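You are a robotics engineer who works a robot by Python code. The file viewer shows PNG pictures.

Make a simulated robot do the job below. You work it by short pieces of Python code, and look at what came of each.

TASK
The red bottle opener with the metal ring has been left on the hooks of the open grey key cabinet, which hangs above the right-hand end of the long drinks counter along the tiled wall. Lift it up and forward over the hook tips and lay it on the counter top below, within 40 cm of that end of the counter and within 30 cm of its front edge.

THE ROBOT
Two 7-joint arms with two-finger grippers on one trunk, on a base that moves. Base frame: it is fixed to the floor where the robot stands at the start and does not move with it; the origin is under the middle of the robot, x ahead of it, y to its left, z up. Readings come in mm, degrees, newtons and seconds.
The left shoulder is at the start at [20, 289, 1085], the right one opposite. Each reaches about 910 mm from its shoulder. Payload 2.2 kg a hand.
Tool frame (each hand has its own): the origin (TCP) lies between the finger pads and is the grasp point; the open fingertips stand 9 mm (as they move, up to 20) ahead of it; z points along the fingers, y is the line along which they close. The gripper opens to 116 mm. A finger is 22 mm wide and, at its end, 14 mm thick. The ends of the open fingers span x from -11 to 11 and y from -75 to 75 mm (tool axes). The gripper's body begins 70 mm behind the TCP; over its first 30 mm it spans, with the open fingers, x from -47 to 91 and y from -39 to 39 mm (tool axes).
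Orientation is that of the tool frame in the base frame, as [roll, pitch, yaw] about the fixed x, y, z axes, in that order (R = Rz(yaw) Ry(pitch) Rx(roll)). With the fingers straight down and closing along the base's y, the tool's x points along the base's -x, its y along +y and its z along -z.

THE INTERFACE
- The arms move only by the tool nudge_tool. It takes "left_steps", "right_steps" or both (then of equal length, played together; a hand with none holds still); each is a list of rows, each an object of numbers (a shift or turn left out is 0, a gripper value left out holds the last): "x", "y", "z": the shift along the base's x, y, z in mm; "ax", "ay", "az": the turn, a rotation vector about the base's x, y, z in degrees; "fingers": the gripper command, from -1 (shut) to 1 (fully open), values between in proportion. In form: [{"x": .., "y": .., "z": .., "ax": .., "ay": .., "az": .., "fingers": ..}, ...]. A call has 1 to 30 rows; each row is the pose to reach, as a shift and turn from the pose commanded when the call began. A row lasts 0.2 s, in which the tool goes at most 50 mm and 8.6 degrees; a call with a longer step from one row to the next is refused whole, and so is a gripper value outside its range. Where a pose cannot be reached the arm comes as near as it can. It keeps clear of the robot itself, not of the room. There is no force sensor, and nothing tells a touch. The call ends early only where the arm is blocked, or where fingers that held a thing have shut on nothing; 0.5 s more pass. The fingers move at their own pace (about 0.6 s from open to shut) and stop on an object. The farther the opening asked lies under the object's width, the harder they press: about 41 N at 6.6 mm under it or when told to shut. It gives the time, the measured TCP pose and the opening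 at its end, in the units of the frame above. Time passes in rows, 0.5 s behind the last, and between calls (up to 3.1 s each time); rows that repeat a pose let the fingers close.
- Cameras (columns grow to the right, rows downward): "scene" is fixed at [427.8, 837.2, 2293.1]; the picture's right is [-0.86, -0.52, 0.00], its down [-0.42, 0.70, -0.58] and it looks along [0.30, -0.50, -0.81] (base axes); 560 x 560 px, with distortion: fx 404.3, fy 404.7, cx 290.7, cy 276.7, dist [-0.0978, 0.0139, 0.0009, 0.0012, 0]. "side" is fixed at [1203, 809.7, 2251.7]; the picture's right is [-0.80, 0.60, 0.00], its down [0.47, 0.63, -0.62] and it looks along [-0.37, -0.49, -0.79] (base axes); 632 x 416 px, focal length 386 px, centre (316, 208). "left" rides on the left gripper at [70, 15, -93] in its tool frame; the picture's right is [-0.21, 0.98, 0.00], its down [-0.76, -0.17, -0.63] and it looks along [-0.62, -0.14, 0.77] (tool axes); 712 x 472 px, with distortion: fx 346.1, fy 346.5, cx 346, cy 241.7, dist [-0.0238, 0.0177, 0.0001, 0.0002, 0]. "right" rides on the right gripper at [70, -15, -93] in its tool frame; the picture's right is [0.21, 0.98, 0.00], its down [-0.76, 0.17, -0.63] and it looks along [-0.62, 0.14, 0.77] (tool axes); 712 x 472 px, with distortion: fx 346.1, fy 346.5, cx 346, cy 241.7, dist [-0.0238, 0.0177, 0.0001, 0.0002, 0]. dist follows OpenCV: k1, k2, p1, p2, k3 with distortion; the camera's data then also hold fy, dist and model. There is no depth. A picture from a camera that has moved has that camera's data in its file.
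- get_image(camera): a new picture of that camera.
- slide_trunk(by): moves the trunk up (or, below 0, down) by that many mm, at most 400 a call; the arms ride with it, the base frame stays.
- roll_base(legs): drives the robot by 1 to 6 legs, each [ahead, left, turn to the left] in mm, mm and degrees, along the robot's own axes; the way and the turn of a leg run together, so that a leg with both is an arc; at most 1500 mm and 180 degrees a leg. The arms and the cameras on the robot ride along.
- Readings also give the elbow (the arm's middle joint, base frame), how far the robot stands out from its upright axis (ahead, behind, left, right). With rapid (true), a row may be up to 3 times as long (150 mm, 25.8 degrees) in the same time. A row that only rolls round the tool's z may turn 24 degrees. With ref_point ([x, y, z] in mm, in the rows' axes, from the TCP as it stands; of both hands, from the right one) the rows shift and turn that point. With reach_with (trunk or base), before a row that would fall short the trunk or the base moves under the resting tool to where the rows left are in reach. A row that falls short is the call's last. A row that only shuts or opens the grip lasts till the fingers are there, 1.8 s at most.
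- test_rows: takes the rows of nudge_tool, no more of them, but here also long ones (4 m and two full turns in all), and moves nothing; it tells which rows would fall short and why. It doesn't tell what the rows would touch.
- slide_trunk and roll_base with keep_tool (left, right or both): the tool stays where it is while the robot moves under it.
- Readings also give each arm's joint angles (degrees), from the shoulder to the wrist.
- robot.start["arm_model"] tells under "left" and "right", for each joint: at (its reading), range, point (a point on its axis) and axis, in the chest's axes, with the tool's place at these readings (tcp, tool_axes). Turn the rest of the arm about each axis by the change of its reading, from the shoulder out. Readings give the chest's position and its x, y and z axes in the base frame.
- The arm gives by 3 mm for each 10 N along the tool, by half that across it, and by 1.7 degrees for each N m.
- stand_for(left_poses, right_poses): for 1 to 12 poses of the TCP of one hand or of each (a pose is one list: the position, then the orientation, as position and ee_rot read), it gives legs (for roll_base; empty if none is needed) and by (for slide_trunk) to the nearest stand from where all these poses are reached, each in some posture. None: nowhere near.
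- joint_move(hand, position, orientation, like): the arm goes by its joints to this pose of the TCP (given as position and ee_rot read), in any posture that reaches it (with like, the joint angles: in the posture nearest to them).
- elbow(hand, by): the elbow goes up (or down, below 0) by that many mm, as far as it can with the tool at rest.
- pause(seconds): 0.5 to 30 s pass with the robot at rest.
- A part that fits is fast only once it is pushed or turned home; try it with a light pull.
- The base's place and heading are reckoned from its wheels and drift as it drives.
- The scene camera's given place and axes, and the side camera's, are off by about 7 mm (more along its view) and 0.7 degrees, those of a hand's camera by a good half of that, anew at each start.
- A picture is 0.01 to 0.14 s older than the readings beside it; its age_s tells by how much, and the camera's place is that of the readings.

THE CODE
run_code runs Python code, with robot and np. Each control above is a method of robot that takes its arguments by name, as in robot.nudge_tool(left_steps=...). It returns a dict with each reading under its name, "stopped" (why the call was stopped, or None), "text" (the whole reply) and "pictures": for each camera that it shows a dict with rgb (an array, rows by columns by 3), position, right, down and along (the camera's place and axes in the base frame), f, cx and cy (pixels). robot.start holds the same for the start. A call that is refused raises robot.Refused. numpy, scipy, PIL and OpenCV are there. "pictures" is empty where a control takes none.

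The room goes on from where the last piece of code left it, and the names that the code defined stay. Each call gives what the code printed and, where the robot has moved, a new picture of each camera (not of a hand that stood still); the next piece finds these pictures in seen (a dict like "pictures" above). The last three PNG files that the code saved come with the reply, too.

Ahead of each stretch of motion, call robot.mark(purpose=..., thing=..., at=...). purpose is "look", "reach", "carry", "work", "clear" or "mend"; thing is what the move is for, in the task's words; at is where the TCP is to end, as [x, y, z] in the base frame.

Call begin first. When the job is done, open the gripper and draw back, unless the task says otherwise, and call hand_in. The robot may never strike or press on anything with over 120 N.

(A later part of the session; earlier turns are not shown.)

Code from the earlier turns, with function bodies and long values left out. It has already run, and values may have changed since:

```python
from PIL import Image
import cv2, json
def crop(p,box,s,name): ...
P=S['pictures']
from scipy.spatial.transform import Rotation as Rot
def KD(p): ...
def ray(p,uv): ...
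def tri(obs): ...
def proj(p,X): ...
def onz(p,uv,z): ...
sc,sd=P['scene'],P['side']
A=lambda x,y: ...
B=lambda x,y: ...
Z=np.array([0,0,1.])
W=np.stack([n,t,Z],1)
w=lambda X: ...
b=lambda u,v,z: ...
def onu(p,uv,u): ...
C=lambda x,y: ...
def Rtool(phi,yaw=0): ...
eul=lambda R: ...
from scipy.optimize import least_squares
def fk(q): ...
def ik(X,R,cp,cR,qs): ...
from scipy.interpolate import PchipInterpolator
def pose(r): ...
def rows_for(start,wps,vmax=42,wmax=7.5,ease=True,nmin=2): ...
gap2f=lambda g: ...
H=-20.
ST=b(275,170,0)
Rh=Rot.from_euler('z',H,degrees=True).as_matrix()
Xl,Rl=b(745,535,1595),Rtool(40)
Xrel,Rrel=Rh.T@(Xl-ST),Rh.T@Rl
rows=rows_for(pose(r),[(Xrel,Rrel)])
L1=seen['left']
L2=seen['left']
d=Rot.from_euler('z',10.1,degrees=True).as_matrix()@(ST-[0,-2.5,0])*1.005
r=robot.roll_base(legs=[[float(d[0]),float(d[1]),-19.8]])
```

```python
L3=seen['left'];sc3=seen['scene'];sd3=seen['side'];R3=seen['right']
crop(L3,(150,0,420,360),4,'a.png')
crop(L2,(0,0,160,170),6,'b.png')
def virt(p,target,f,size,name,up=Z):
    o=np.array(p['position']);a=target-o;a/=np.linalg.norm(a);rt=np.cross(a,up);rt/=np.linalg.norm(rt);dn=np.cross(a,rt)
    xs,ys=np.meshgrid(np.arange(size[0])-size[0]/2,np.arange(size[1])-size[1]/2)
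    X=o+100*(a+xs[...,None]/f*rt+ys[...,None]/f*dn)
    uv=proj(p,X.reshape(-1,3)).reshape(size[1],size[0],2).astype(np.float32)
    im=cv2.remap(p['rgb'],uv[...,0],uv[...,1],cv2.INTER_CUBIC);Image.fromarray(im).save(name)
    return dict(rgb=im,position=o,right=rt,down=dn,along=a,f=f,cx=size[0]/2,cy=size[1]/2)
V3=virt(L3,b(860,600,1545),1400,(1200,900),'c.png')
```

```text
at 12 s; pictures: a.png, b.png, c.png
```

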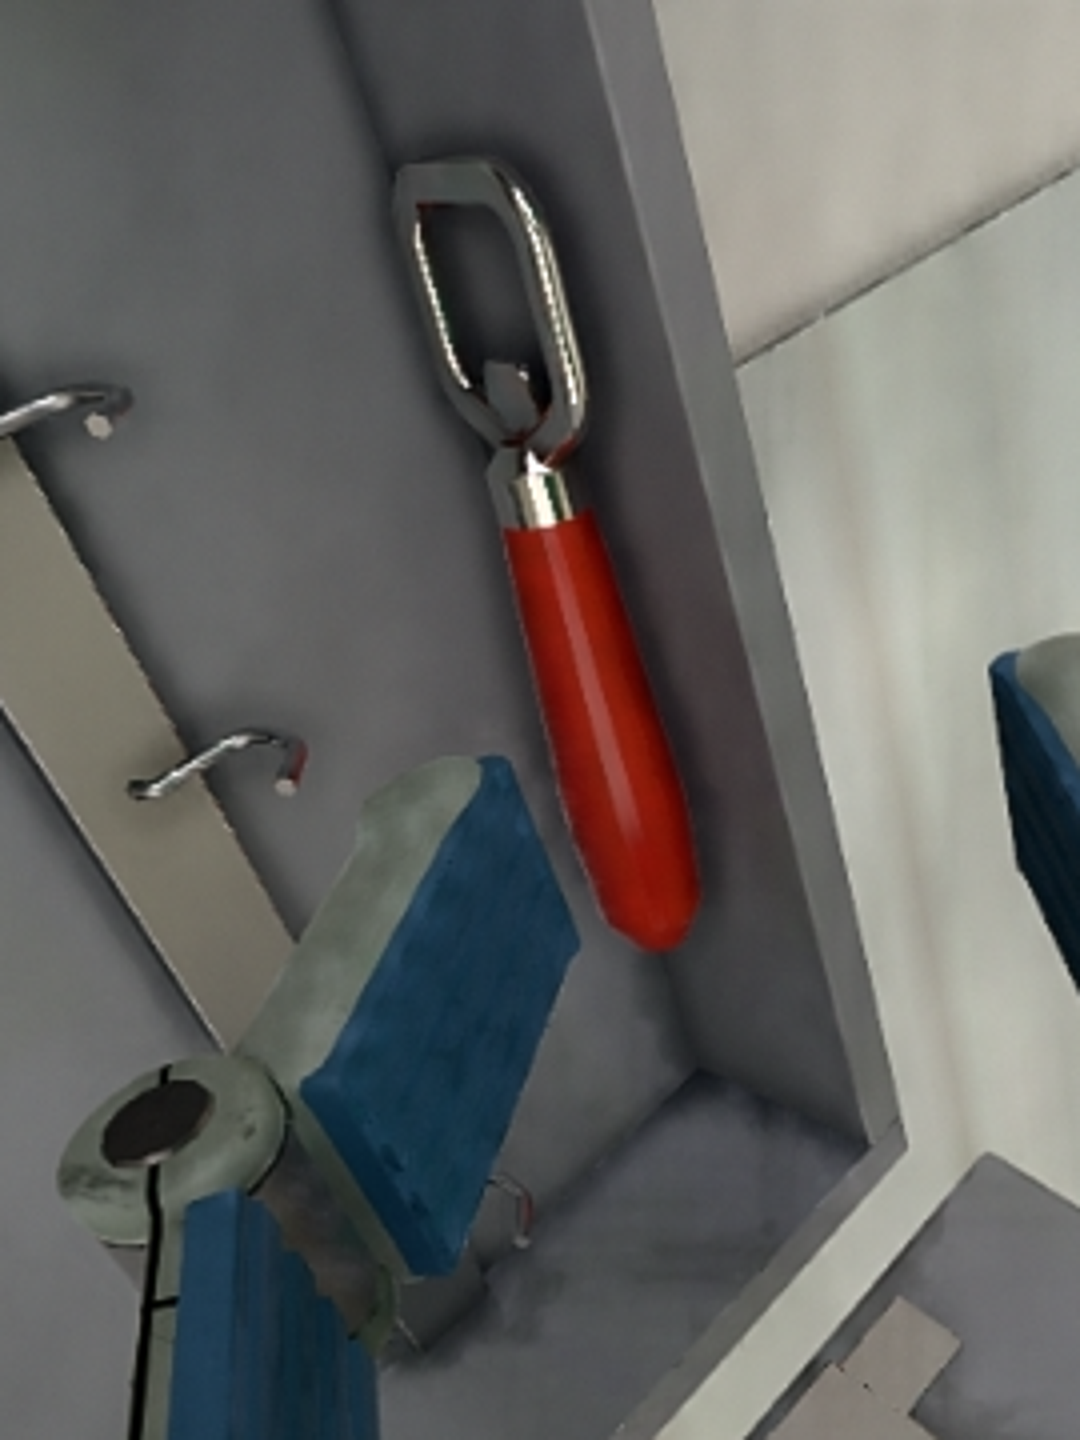

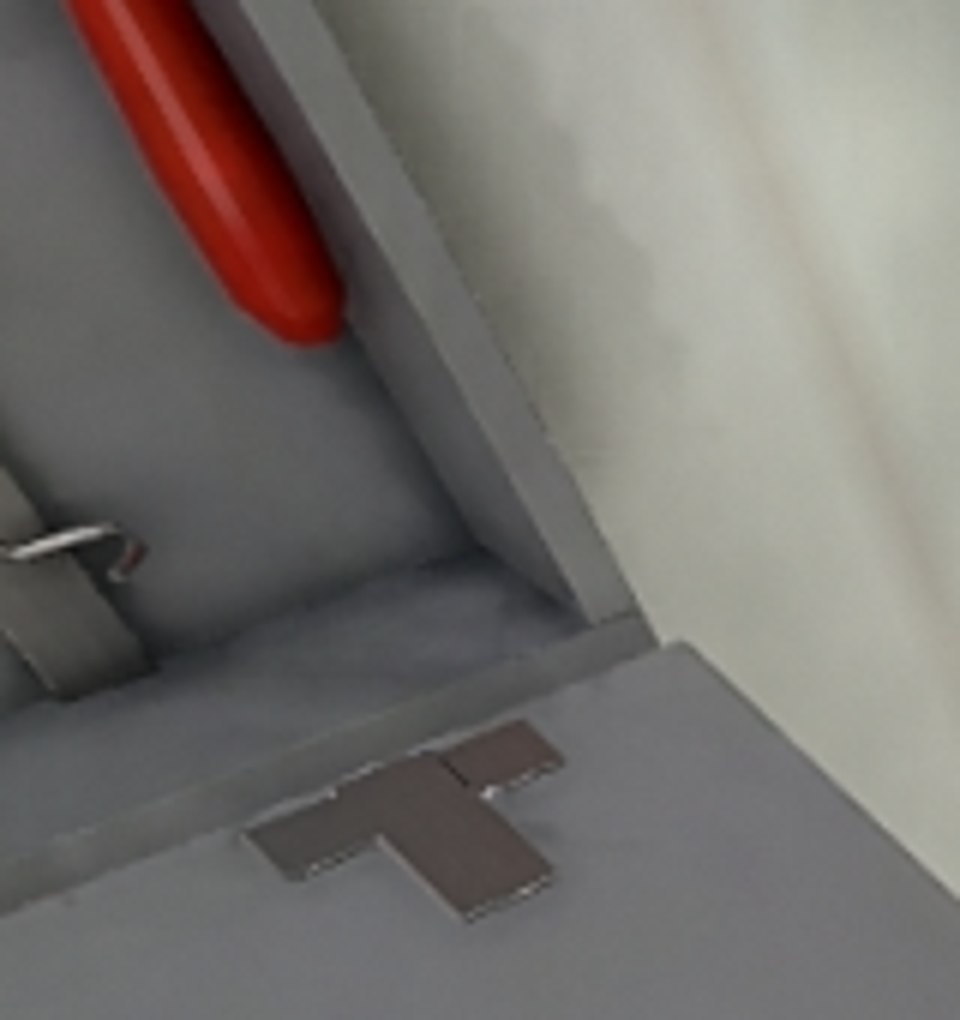

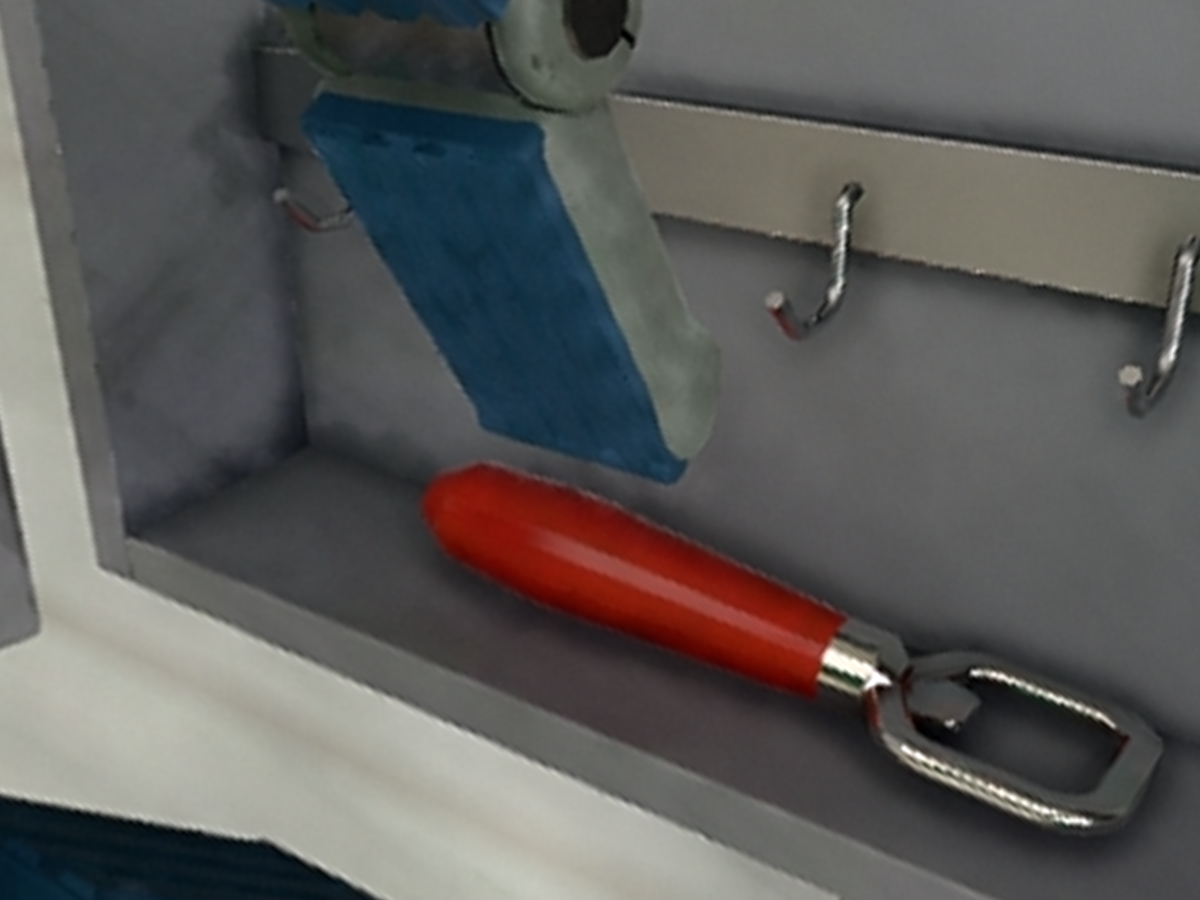

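```python
D3=lambda x,y:(150+x/4-.5,y/4-.5)
D2=lambda x,y:(x/6-.5,y/6-.5)
def adj(p,dp,dr,base=None):
    M=np.stack([p['right'],p['down'],p['along']],1)
    U,_,Vt=np.linalg.svd(M);M=U@Vt
    o=np.array(p['position'])+M@dp;M=M@Rot.from_rotvec(np.radians(dr)).as_matrix()
    if base is not None:
        Rb=Rot.from_euler('z',base[2],degrees=True).as_matrix();o=Rb@(o-ST)+ST+[base[0],base[1],0];M=Rb@M
    q=dict(p);q.update(position=o,right=M[:,0],down=M[:,1],along=M[:,2]);return q
# cabinet frame: origin inner front-left floor corner; a into wall, l to the left, z up
names=['u','v','z','yaw','dep','wid','hei','tk','bk','ha','hl','hs','hz','ea','el','ez','na','nl','nz']
x0=np.array([830,705,1525,0,52,265,335,10,10,30,-26,53,60,35,-50,10,30,-135,8.])
def unpack(x):
    m=dict(zip(names,x));e=x[len(names):]
    Rc=Rot.from_euler('z',m['yaw'],degrees=True).as_matrix()@W;O=b(m['u'],m['v'],m['z'])
    cams={'sc':adj(sc,e[0:3],e[3:6],e[18:21]),'sd':adj(sd,e[6:9],e[9:12],e[18:21]),'L2':adj(L2,e[12:15],e[15:18],e[18:21])}
    for k,p in HP.items(): cams[k]=adj(p,e[12:15],e[15:18])
    return m,Rc,O,cams
HP={'L3':L3}
sig=np.array([4,4,7,.4,.4,.4]*2+[2.2,2.2,3.5,.25,.25,.25]+[5,5,.4])
def model(m):
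    k=m['tk'];hk=lambda i:(m['ha'],m['hl']-m['hs']*i,m['hz'])
    return dict(ifl=(0,0,0),ibl=(m['dep'],0,0),ofl=(0,k,-k),mfl=(0,0,-k),ifr=(0,-m['wid'],0),ibr=(m['dep'],-m['wid'],0),ofr=(0,-m['wid']-k,-k),
      tfl=(0,k,m['hei']+k),tfr=(0,-m['wid']-k,m['hei']+k),tbl=(m['dep']+m['bk'],k,m['hei']+k),tbr=(m['dep']+m['bk'],-m['wid']-k,m['hei']+k),bbl=(m['dep']+m['bk'],k,-k),itr=(0,-m['wid'],m['hei']),itl=(0,0,m['hei']),ibtl=(m['dep'],0,m['hei']),
      h0=hk(0),h1=hk(1),h2=hk(2),h3=hk(3),h4=hk(4),end=(m['ea'],m['el'],m['ez']),neck=(m['na'],m['nl'],m['nz']))
OBS=[('L3','ifl',D3(868,1148),.5),('L3','ibl',D3(700,1070),.8),('L3','ofl',D3(907,1148),.5),('L3','mfl',D3(902,1117),.7),('L3','h0',D3(521,1241),.5),('L3','h2',D3(286,787),.5),('L3','h3',D3(98,426),.5),('L3','end',D3(660,935),1.5),('L3','neck',D3(548,512),1.2),
('L2','ifl',D2(592,623),.5),('L2','ibl',D2(482,548),.8),('L2','ofl',D2(660,648),.5),('L2','mfl',D2(637,610),.7),('L2','h0',D2(120,573),.7),('L2','end',D2(312,340),1.2),
('sc','ifr',C(1042,298),.5),('sc','ibr',C(945,198),.7),('sc','ofr',C(1078,315),1),('sc','h2',C(485,185),.7),('sc','h3',C(688,116),.7),('sc','h4',C(880,50),.7),('sc','h0',C(72,328),.7),('sc','end',C(198,470),.6),('sc','neck',C(545,372),.6),
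('sc','tfr',A(682,110),1),('sc','tbr',A(612,62),1),('sc','tbl',A(42,208),1),('sc','itr',A(668,139),.6),
('sd','tbl',B(68,405),1),('sd','tfl',B(240,393),1),('sd','tfr',B(291,63),1),('sd','tbr',B(160,70),1),('sd','bbl',B(302,905),1)]
LINES=[('L3','ifl','ifr',D3(583,0),.5),('L3','ofl','ofr',D3(653,0),.5),('L3','ibl','ibr',D3(333,10),1),('L3','ifl','itl',D3(612,1438),.6),('L2','ifl','ifr',D2(240,0),.6),('L2','ofl','ofr',D2(315,0),.6),('sc','ifl','ifr',C(100,652),.5),('sc','ibl','ibr',C(75,510),.7)]
def res(x):
    m,Rc,O,cams=unpack(x);M={k:O+Rc@np.array(v) for k,v in model(m).items()};o=[]
    for c,k,uv,s in OBS: o+=list((proj(cams[c],M[k])[0]-uv)/s)
    for c,k1,k2,uv,s in LINES:
        oo,d=ray(cams[c],uv);nn=np.cross(M[k1]-oo,M[k2]-oo);o.append(d@nn/np.linalg.norm(nn)*cams[c]['f']/s)
    return np.r_[o,x[len(names):]/sig]
def solve():
    s=least_squares(res,np.r_[x0,np.zeros(21)],loss='soft_l1',f_scale=1.5)
    sdv=np.sqrt(np.diag(np.linalg.inv(s.jac.T@s.jac)))
    print({k:(round(float(v),1),round(float(e),1)) for k,v,e in zip(names,s.x,sdv)});print(s.x[len(names):]);print(s.fun)
    return s
s=solve();m,Rc,O,cams=unpack(s.x)
# handle radius from its outline
E=O+Rc@model(m)['end'];Nk=O+Rc@model(m)['neck'];ax=(E-Nk)/np.linalg.norm(E-Nk)
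for q in [(503,532),(594,512),(535,690),(652,690),(562,800),(683,780),(580,860),(697,850),(605,920),(700,900)]:
    o,d=ray(cams['L3'],D3(*q));nn=np.cross(ax,d);nn/=np.linalg.norm(nn)
    sol=np.linalg.lstsq(np.stack([ax,-d],1),o-Nk,rcond=None)[0];print(q,round(sol[0],1),round((o-Nk)@nn,1))
for q in [(400,170),(490,165),(585,400),(440,390),(545,230),(398,240)]:
    print('ring',Rc.T@(onz(cams['L3'],D3(*q),O[2]+4)-O))
crop(L3,(150,140,540,440),3,'a.png')
```

```text
{'u': (821.7, 2.9), 'v': (695.3, 2.9), 'z': (1516.4, 3.0), 'yaw': (-0.5, 0.3), 'dep': (52.0, 0.9), 'wid': (273.5, 2.2), 'hei': (333.5, 2.4), 'tk': (11.3, 0.4), 'bk': (17.1, 1.9), 'ha': (24.0, 1.4), 'hl': (-31.5, 1.2), 'hs': (52.3, 0.6), 'hz': (71.8, 0.8), 'ea': (33.4, 2.2), 'el': (-58.7, 1.4), 'ez': (12.3, 1.4), 'na': (28.8, 3.0), 'nl': (-148.5, 1.6), 'nz': (8.7, 2.2)}
[ 2.   0.9  3.6 -0.3  0.5  0.3  1.3 -1.  -2.   0.2  0.   0.2 -0.5  0.3
  2.3 -0.2  0.   0.  -8.3  1.2 -0.1]
[ 0.9  0.3  0.4  0.1  0.1  0.4 -0.8 -0.6  0.   0.1 -0.4 -0.1  0.4 -0.1
 -0.4  0.4  0.  -0.  -0.1  0.6 -0.4 -1.   0.2  0.4  0.3 -0.9 -0.2  0.4
  0.4 -0.3  0.4  0.7 -0.3 -0.8  0.4  0.8  0.2 -0.1 -0.4 -0.1 -0.2 -0.2
  0.2  0.1  0.2  0.1 -0.  -0.1  0.7  0.3  0.4 -0.5  0.2 -0.4 -1.1  0.5
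  0.5  0.3 -0.1 -0.3  0.2 -0.4 -0.1  0.  -0.5  0.3 -0.4  1.1 -0.6 -0.5
 -0.1  0.4 -0.1  0.6  0.5  0.2  0.5 -0.7  1.3  0.8  0.3 -0.3 -0.3  0.4
  0.   0.5 -0.2  0.1  0.7 -0.7  0.   0.2 -1.7  0.2 -0.1]
(503, 532) 1.5 -7.9
(594, 512) 1.6 7.3
(535, 690) 30.0 -10.0
(652, 690) 35.3 10.1
(562, 800) 53.0 -10.8
(683, 780) 55.0 12.1
(580, 860) 66.9 -10.7
(697, 850) 71.2 11.8
(605, 920) 82.3 -9.3
(700, 900) 83.2 10.2
ring [  44.  -198.5    4. ]
ring [  22.8 -198.1    4. ]
ring [  17.2 -165.5    4. ]
ring [  53.7 -165.5    4. ]
ring [  15.1 -189.5    4. ]
ring [  50.7 -188.9    4. ]
at 12 s; pictures: a.png
```

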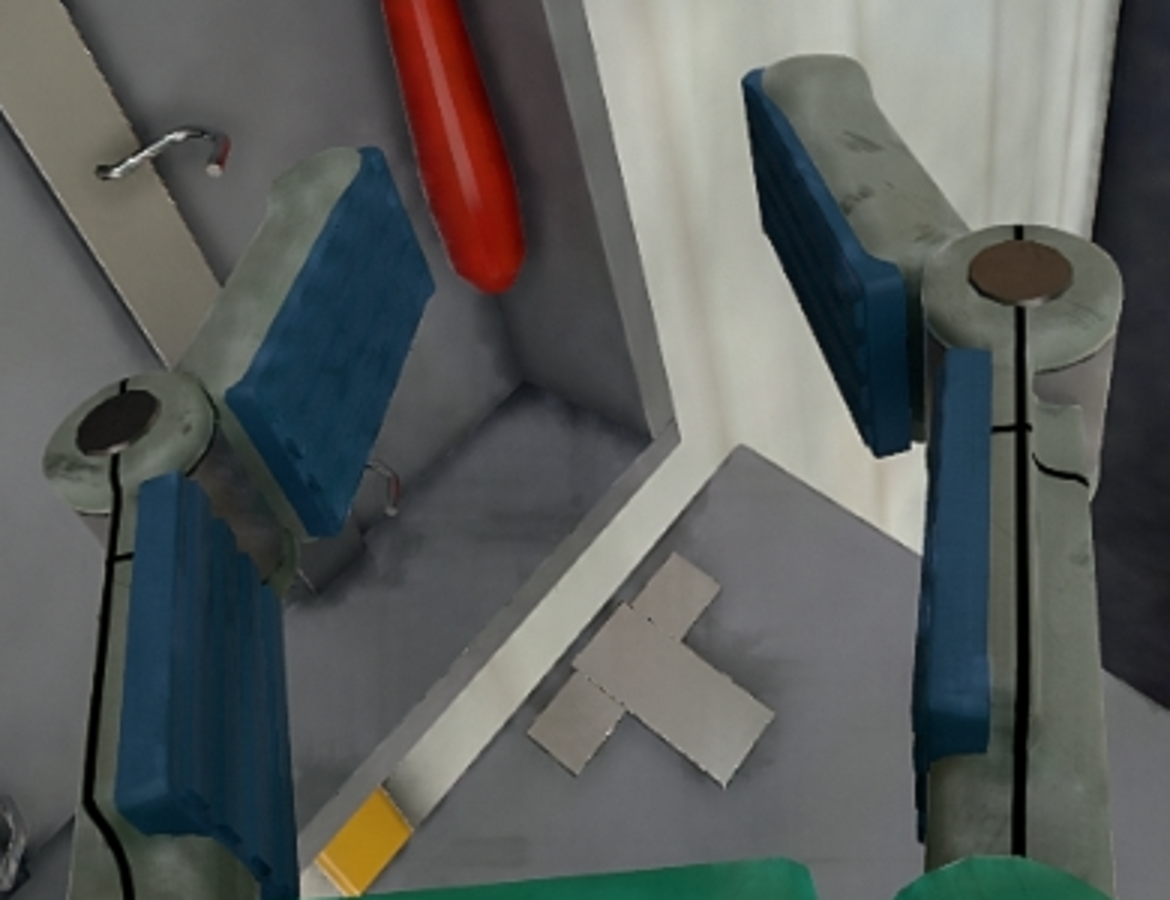

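```python
Xc,Rcur=pose(r)
F=lambda x,y:(150+x/3-.5,140+y/3-.5)
def ontool(p,uv,x,ps):
    o,d=ray(p,uv);o=ps[1].T@(o-ps[0]);d=ps[1].T@d;return o+d*(x-o[0])/d[0]
print(Rcur.T@(L3['position']-Xc))
for nm,q,x in [('L pad tip',(380,148),11),('L pad back',(358,150),11),('L tip',(335,149),11),('L tip2',(300,163),11),('L tip3',(272,188),11),('L waist',(262,225),11),('L root',(175,368),11),('L pad root',(240,400),11),('L far tip',(435,288),-11),('L far root',(342,533),-11),('L pin',(118,422),12),('L kn out',(43,465),11),('L kn in',(215,410),11),
 ('R pad tip',(742,78),11),('R pad back',(764,70),11),('R tip',(800,55),11),('R tip2',(845,57),11),('R tip3',(866,72),11),('R waist',(878,108),11),('R root',(968,228),11),('R pad root',(862,280),11),('R far tip',(763,228),-11),('R far root',(875,455),-11),('R pin',(1020,272),12),('R kn out',(1121,285),11),('R kn in',(922,300),11),('R link',(1108,850),11),('L link',(72,850),11)]:
    print(nm,ontool(L3,F(*q),x,(Xc,Rcur)))
```

```text
[ 70.2  15.7 -93.8]
L pad tip [ 11.  -23.8  18.3]
L pad back [ 11.  -26.8  18.9]
L tip [ 11.  -30.2  20.4]
L tip2 [ 11.  -34.5  18.6]
L tip3 [ 11.  -37.   13.6]
L waist [ 11.  -36.2   5.5]
L root [ 11.  -39.3 -18.3]
L pad root [ 11.  -30.5 -24.7]
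L far tip [-11.  -23.6  17.5]
L far root [-11.  -29.2 -23.3]
L pin [ 12.  -41.9 -26.1]
L kn out [ 11.  -48.9 -29.2]
L kn in [ 11.  -32.8 -25.5]
R pad tip [11.  21.2 18. ]
R pad back [11.  23.9 18.9]
R tip [11.  28.5 20.8]
R tip2 [11.  33.3 18.2]
R tip3 [11.  34.8 13.7]
R waist [11.  34.4  5.5]
R root [ 11.   37.4 -17.8]
R pad root [ 11.   27.1 -22.5]
R far tip [-11.   21.2  17.9]
R far root [-11.   27.1 -23.2]
R pin [ 12.   39.3 -26.1]
R kn out [ 11.   46.5 -28.5]
R kn in [ 11.   31.2 -26.4]
R link [ 11.   29.8 -70.6]
L link [ 11.  -30.8 -65.1]
at 12 s; pictures: none, as the robot has not moved
```

```python
cab=lambda a,l,h:O+Rc@np.array([a,l,h],float)
Rg=Rtool(20,m['yaw']-1)
Xp=cab(-12,-110,62)
rows=rows_for(pose(r),[(Xp,Rg)],vmax=25,wmax=5)
print(len(rows),Rc.T@(Xc-O))
print(robot.test_rows(left_steps=rows+rows_for(pose(r),[(cab(20,-110,25),Rg)])[-1:])['text'])
cR=np.array(r['chest axes']).T;cp=np.array(r['chest position']);q=np.array(r['left_joint angles'])
for X in [Xp,cab(20,-110,25)]:
    q,e,js=ik(X,Rg,cp,cR,q);print(q,e,w(js[3]),w(js[5]))
```

```text
5 [ -85.6 -157.3   81.5]
every row is in reach
[ 138.5   24.    68.4   44.5  -61.8 -101.3   99. ] 0.04131499825809576 [ 458.7  618.3 1586.2] [ 737.7  587.3 1773.4]
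[134.4  23.2  67.9  43.9 -62.5 -97.3  98.5] 0.0008704661943750417 [ 477.9  616.3 1569.6] [ 769.8  587.  1736.5]
at 12 s; pictures: scene, side
```

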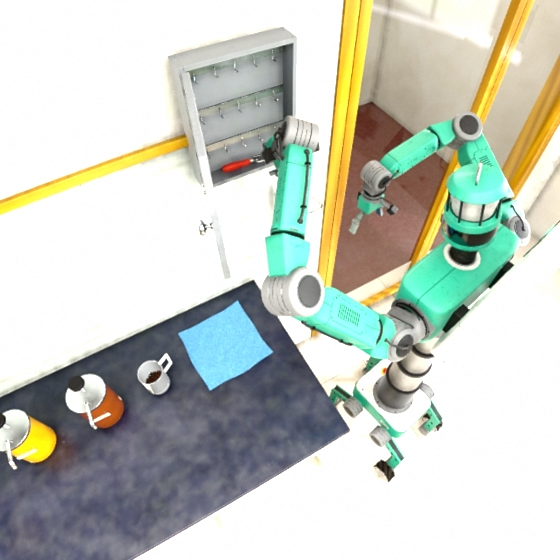

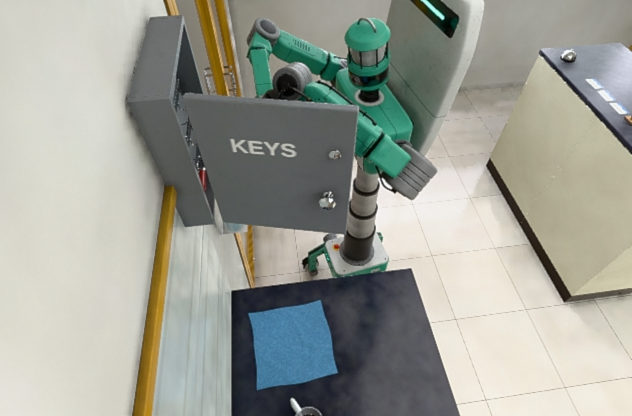

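```python
for q in rows:q['fingers']=gap2f(32)
robot.mark(purpose='reach',thing='red bottle opener',at=Xp.tolist())
r=robot.nudge_tool(left_steps=rows);print(r['text'])
Xc,Rcur=pose(r);print(Rc.T@(Xc-O),np.degrees(Rot.from_matrix(Rcur@Rg.T).as_rotvec())@W,w(r['left_elbow']))
L4=robot.get_image(camera='left')['pictures']['left']
crop(L4,(100,0,460,240),4,'a.png');crop(L4,(100,200,460,472),4,'b.png')
```

```text
clock: 13.8
left_position: [992.3, 123.6, 1577.7]
left_ee_rot: [-160.0, -0.3, -120.3]
left_finger_gap: 30.0
left_joint angles: [140.2, 23.6, 64.8, 44.8, -58.5, -100.3, 98.6]
left_elbow: [692.9, 321.8, 1592.5]
right_position: [685.8, -139.4, 1248.4]
right_ee_rot: [-179.9, 0.0, 160.4]
right_finger_gap: 114.5
right_joint angles: [122.4, 15.2, 74.6, 106.1, 118.9, 76.8, -96.8]
right_elbow: [507.8, -424.6, 1519.5]
left joints allow a turn about the tool's z of: [270.0, -80.0]
trunk travel left (down, up): [-479.0, 11.0]
robot x, y, heading: [322.2, 22.1, -19.6]
stands out: [635.0, 308.0, 487.0, 417.0]
chest position: [324.7, 22.3, 1332.8]
chest axes: [[0.9421, -0.3354, -0.0043], [0.3354, 0.9421, -0.0011], [0.0044, -0.0004, 1.0]]
[  -9.7 -110.4   61.3] [-0.3  0.  -0.1] [ 453.2  615.  1592.5]
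at 14 s; pictures: scene, left, side, a.png, b.png
```

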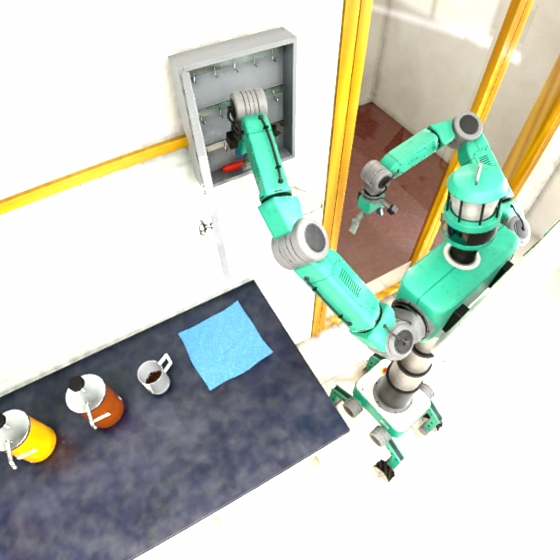

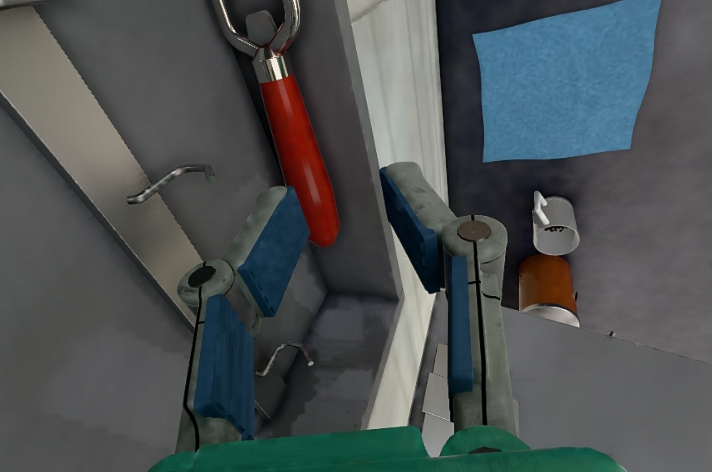

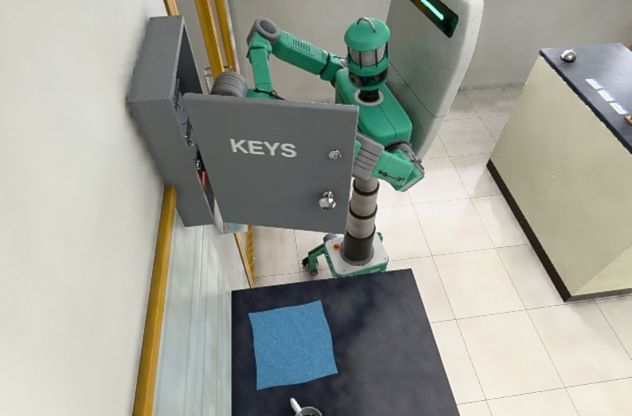

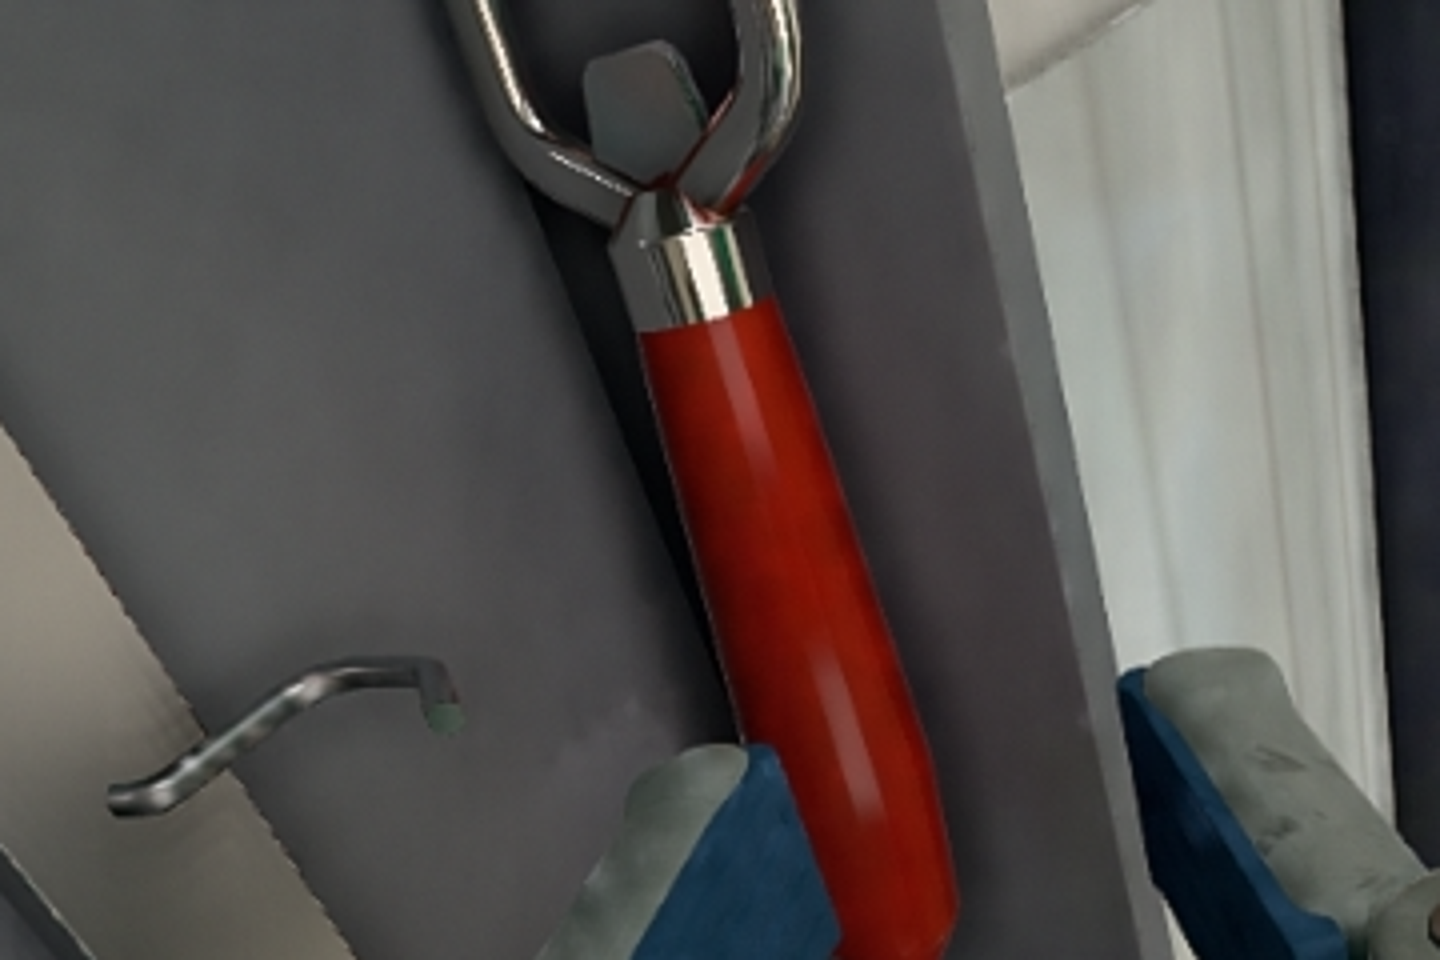

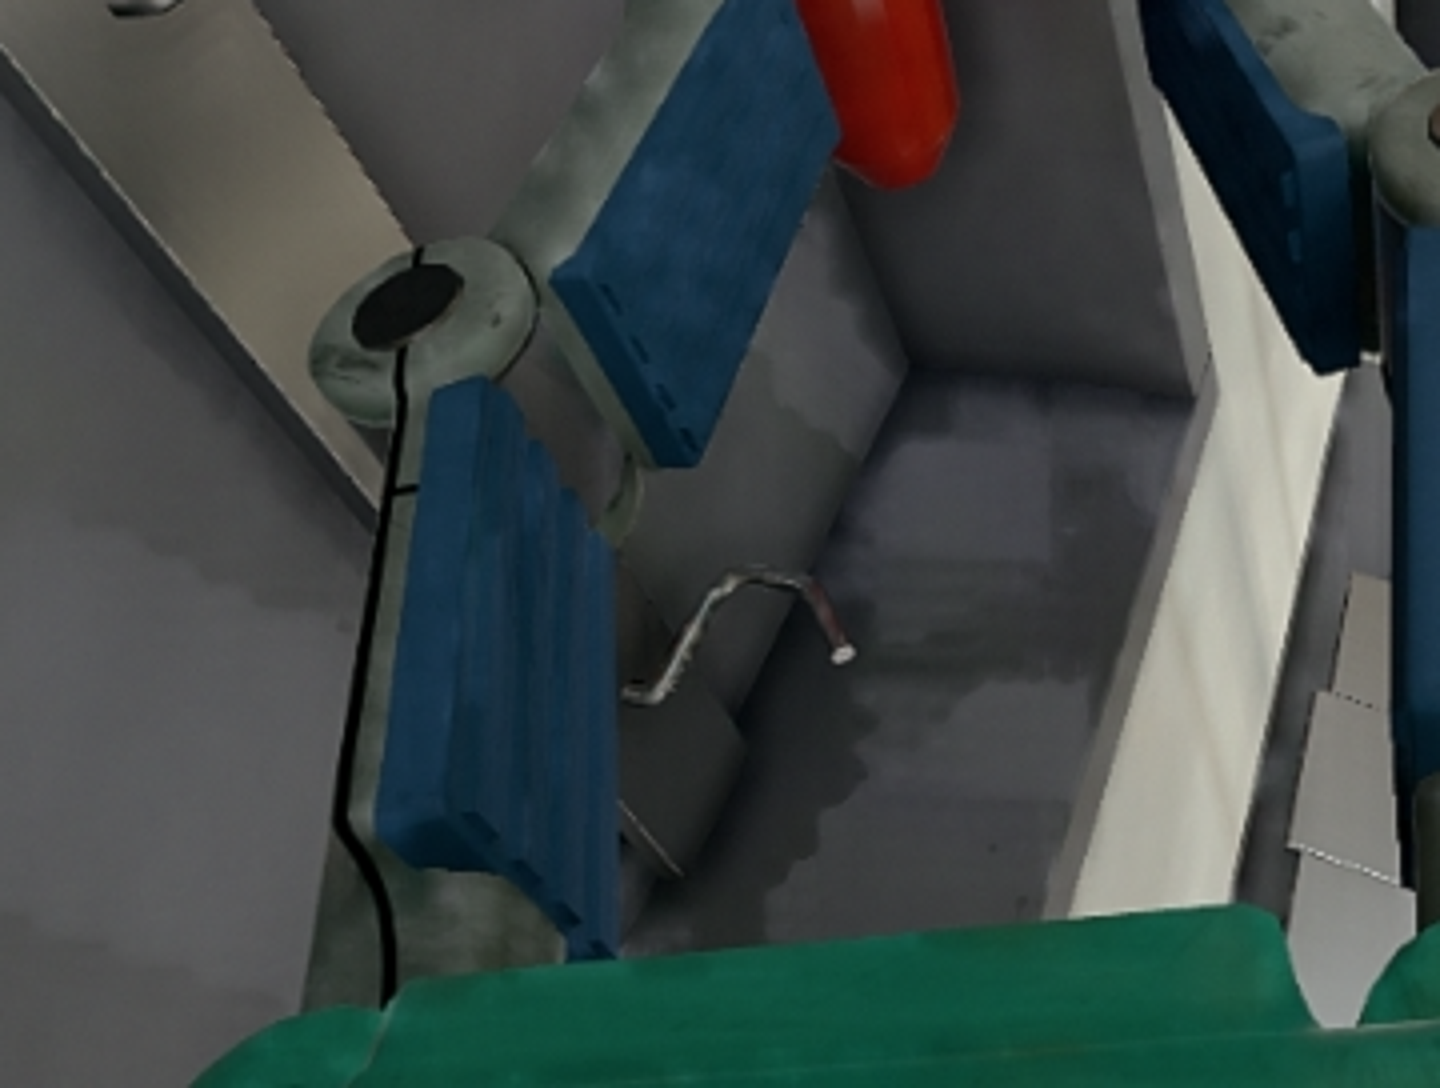

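```python
r4=r;ps4=pose(r)
Ea=lambda x,y:(100+x/4-.5,y/4-.5);Eb=lambda x,y:(100+x/4-.5,200+y/4-.5)
HP['L4']=L4
OBS+=[('L4','ifl',Eb(1196,398),.5),('L4','ibl',Eb(910,364),.6),('L4','ofl',Eb(1217,390),.7),('L4','mfl',Eb(1211,352),.6),('L4','h0',Eb(843,654),.4),('L4','h2',Ea(446,717),.5),('L4','end',Eb(896,183),1.5),('L4','neck',Ea(706,315),.6)]
OBS=[o if o[:2]!=('L3','neck') else ('L3','neck',D3(549,520),.7) for o in OBS]
LINES+=[('L4','ifl','ifr',Ea(935,0),.5),('L4','ofl','ofr',Ea(986,0),.5),('L4','ibl','ibr',Ea(530,195),.5),('L4','ibl','ibr',Ea(700,620),.5),('L4','ifl','itl',Eb(1040,915),.7)]
s=solve();m,Rc,O,cams=unpack(s.x)
E=O+Rc@model(m)['end'];Nk=O+Rc@model(m)['neck'];ax=(E-Nk)/np.linalg.norm(E-Nk)
for c,qs in [('L3',[D3(*q) for q in [(503,532),(594,512),(535,690),(652,690),(562,800),(683,780),(580,860),(697,850)]]),('L4',[Ea(*q) for q in [(637,332),(777,298),(690,545),(848,510),(742,735),(925,735),(960,905)]])]:
  for q in qs:
    o,d=ray(cams[c],q);nn=np.cross(ax,d);nn/=np.linalg.norm(nn)
    sol=np.linalg.lstsq(np.stack([ax,-d],1),o-Nk,rcond=None)[0];print(c,round(sol[0],1),round((o-Nk)@nn,1))
for nm,q,x in [('L pad tip',Ea(772,746),11),('L far',Eb(842,140),-11),('L tip',Ea(722,744),11),('L3',Ea(628,790),11),('L pin',Eb(407,305),12),('R pad tip',Ea(1118,682),11),('R far',Eb(1152,82),-11),('R tip',Ea(1200,647),11),('R3',Ea(1282,672),11),('R pin',(473.5,230),12)]:
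    print(nm,ontool(cams['L4'],q,x,ps4))
print('tcp',Rc.T@(ps4[0]-O))
```

```text
{'u': (824.6, 1.0), 'v': (696.9, 3.5), 'z': (1507.3, 1.1), 'yaw': (-0.4, 0.2), 'dep': (53.2, 0.5), 'wid': (275.0, 1.9), 'hei': (336.6, 2.0), 'tk': (11.2, 0.3), 'bk': (16.2, 1.7), 'ha': (23.2, 0.6), 'hl': (-32.1, 0.8), 'hs': (52.4, 0.4), 'hz': (72.9, 0.6), 'ea': (32.9, 1.3), 'el': (-58.4, 1.1), 'ez': (13.5, 1.2), 'na': (30.3, 1.2), 'nl': (-148.1, 1.0), 'nz': (8.7, 1.5)}
[ 2.3  1.4  4.4 -0.4  0.5  0.3  0.1  1.5 -1.7 -0.  -0.1  0.1  3.4 -3.1
  7.8  0.1 -0.1  0.1 -8.7  2.4 -0. ]
[ 1.5 -0.3 -0.1 -0.3  0.2 -0.  -0.7 -0.7  0.4  0.8 -0.4 -0.4  0.7 -0.2
 -0.5  1.2 -1.3 -1.4  0.3  0.5 -0.5 -1.1  0.1  0.3  0.3 -0.8 -0.8  0.4
  0.3  0.4  0.5  0.7 -0.4 -1.   0.4  0.8  0.4 -0.  -0.2  0.  -0.1 -0.
  0.7  0.2  0.2  0.  -0.9 -0.2  0.6  0.3  0.4 -0.5  0.3 -0.3 -1.1  0.3
  0.4  0.5 -0.2 -0.   0.2 -0.5 -0.  -0.1 -0.4  0.2 -0.2  0.3  0.8  1.2
  0.7  0.8 -0.2 -1.1 -0.6  0.   0.2  0.1 -0.1 -0.9  0.7  0.4 -0.1  2.1
  0.1 -0.6 -0.5  0.2 -0.2  0.7 -1.9  1.1 -0.8  1.  -0.3  0.6  0.4  0.6
 -1.1  1.1  0.7  0.   0.4 -0.2 -0.1 -0.2  0.2  1.5 -1.4  2.2  0.4 -0.2
  0.5 -1.7  0.5 -0. ]
L3 0.9 -7.4
L3 1.1 8.0
L3 29.5 -9.6
L3 34.8 10.7
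L3 52.2 -10.5
L3 54.3 12.5
L3 66.0 -10.4
L3 70.3 12.2
L4 -0.2 -7.7
L4 -0.1 7.7
L4 22.9 -9.2
L4 23.6 9.6
L4 47.3 -10.2
L4 53.8 12.3
L4 80.4 11.6
L pad tip [ 11.  -13.7  19.7]
L far [-11.  -13.7  19.8]
L tip [ 11.  -18.6  21.9]
L3 [ 11.  -26.4  17. ]
L pin [ 12.  -33.5 -21.1]
R pad tip [11.  16.7 18.8]
R far [-11.   16.6  20.2]
R tip [11.  24.  22.1]
R3 [11.  29.8 15.1]
R pin [ 12.   36.3 -21.3]
tcp [ -12.7 -112.1   70.4]
at 14 s; pictures: none, as the robot has not moved
```

```python
def two(p,b1,b2,name,s=6):
    ims=[Image.fromarray(p['rgb']).crop(q) for q in (b1,b2)]
    im=Image.new('RGB',(ims[0].width*2,ims[0].height));im.paste(ims[0],(0,0));im.paste(ims[1],(ims[0].width,0))
    im.resize((im.width*s,im.height*s),Image.BICUBIC).save(name)
two(L1,(60,210,200,380),(530,140,670,310),'a.png',5)
two(L2,(160,170,300,340),(390,140,530,310),'b.png',5)
two(L4,(175,170,315,340),(375,140,515,310),'c.png',5)
```

```text
at 14 s; pictures: a.png, b.png, c.png
```

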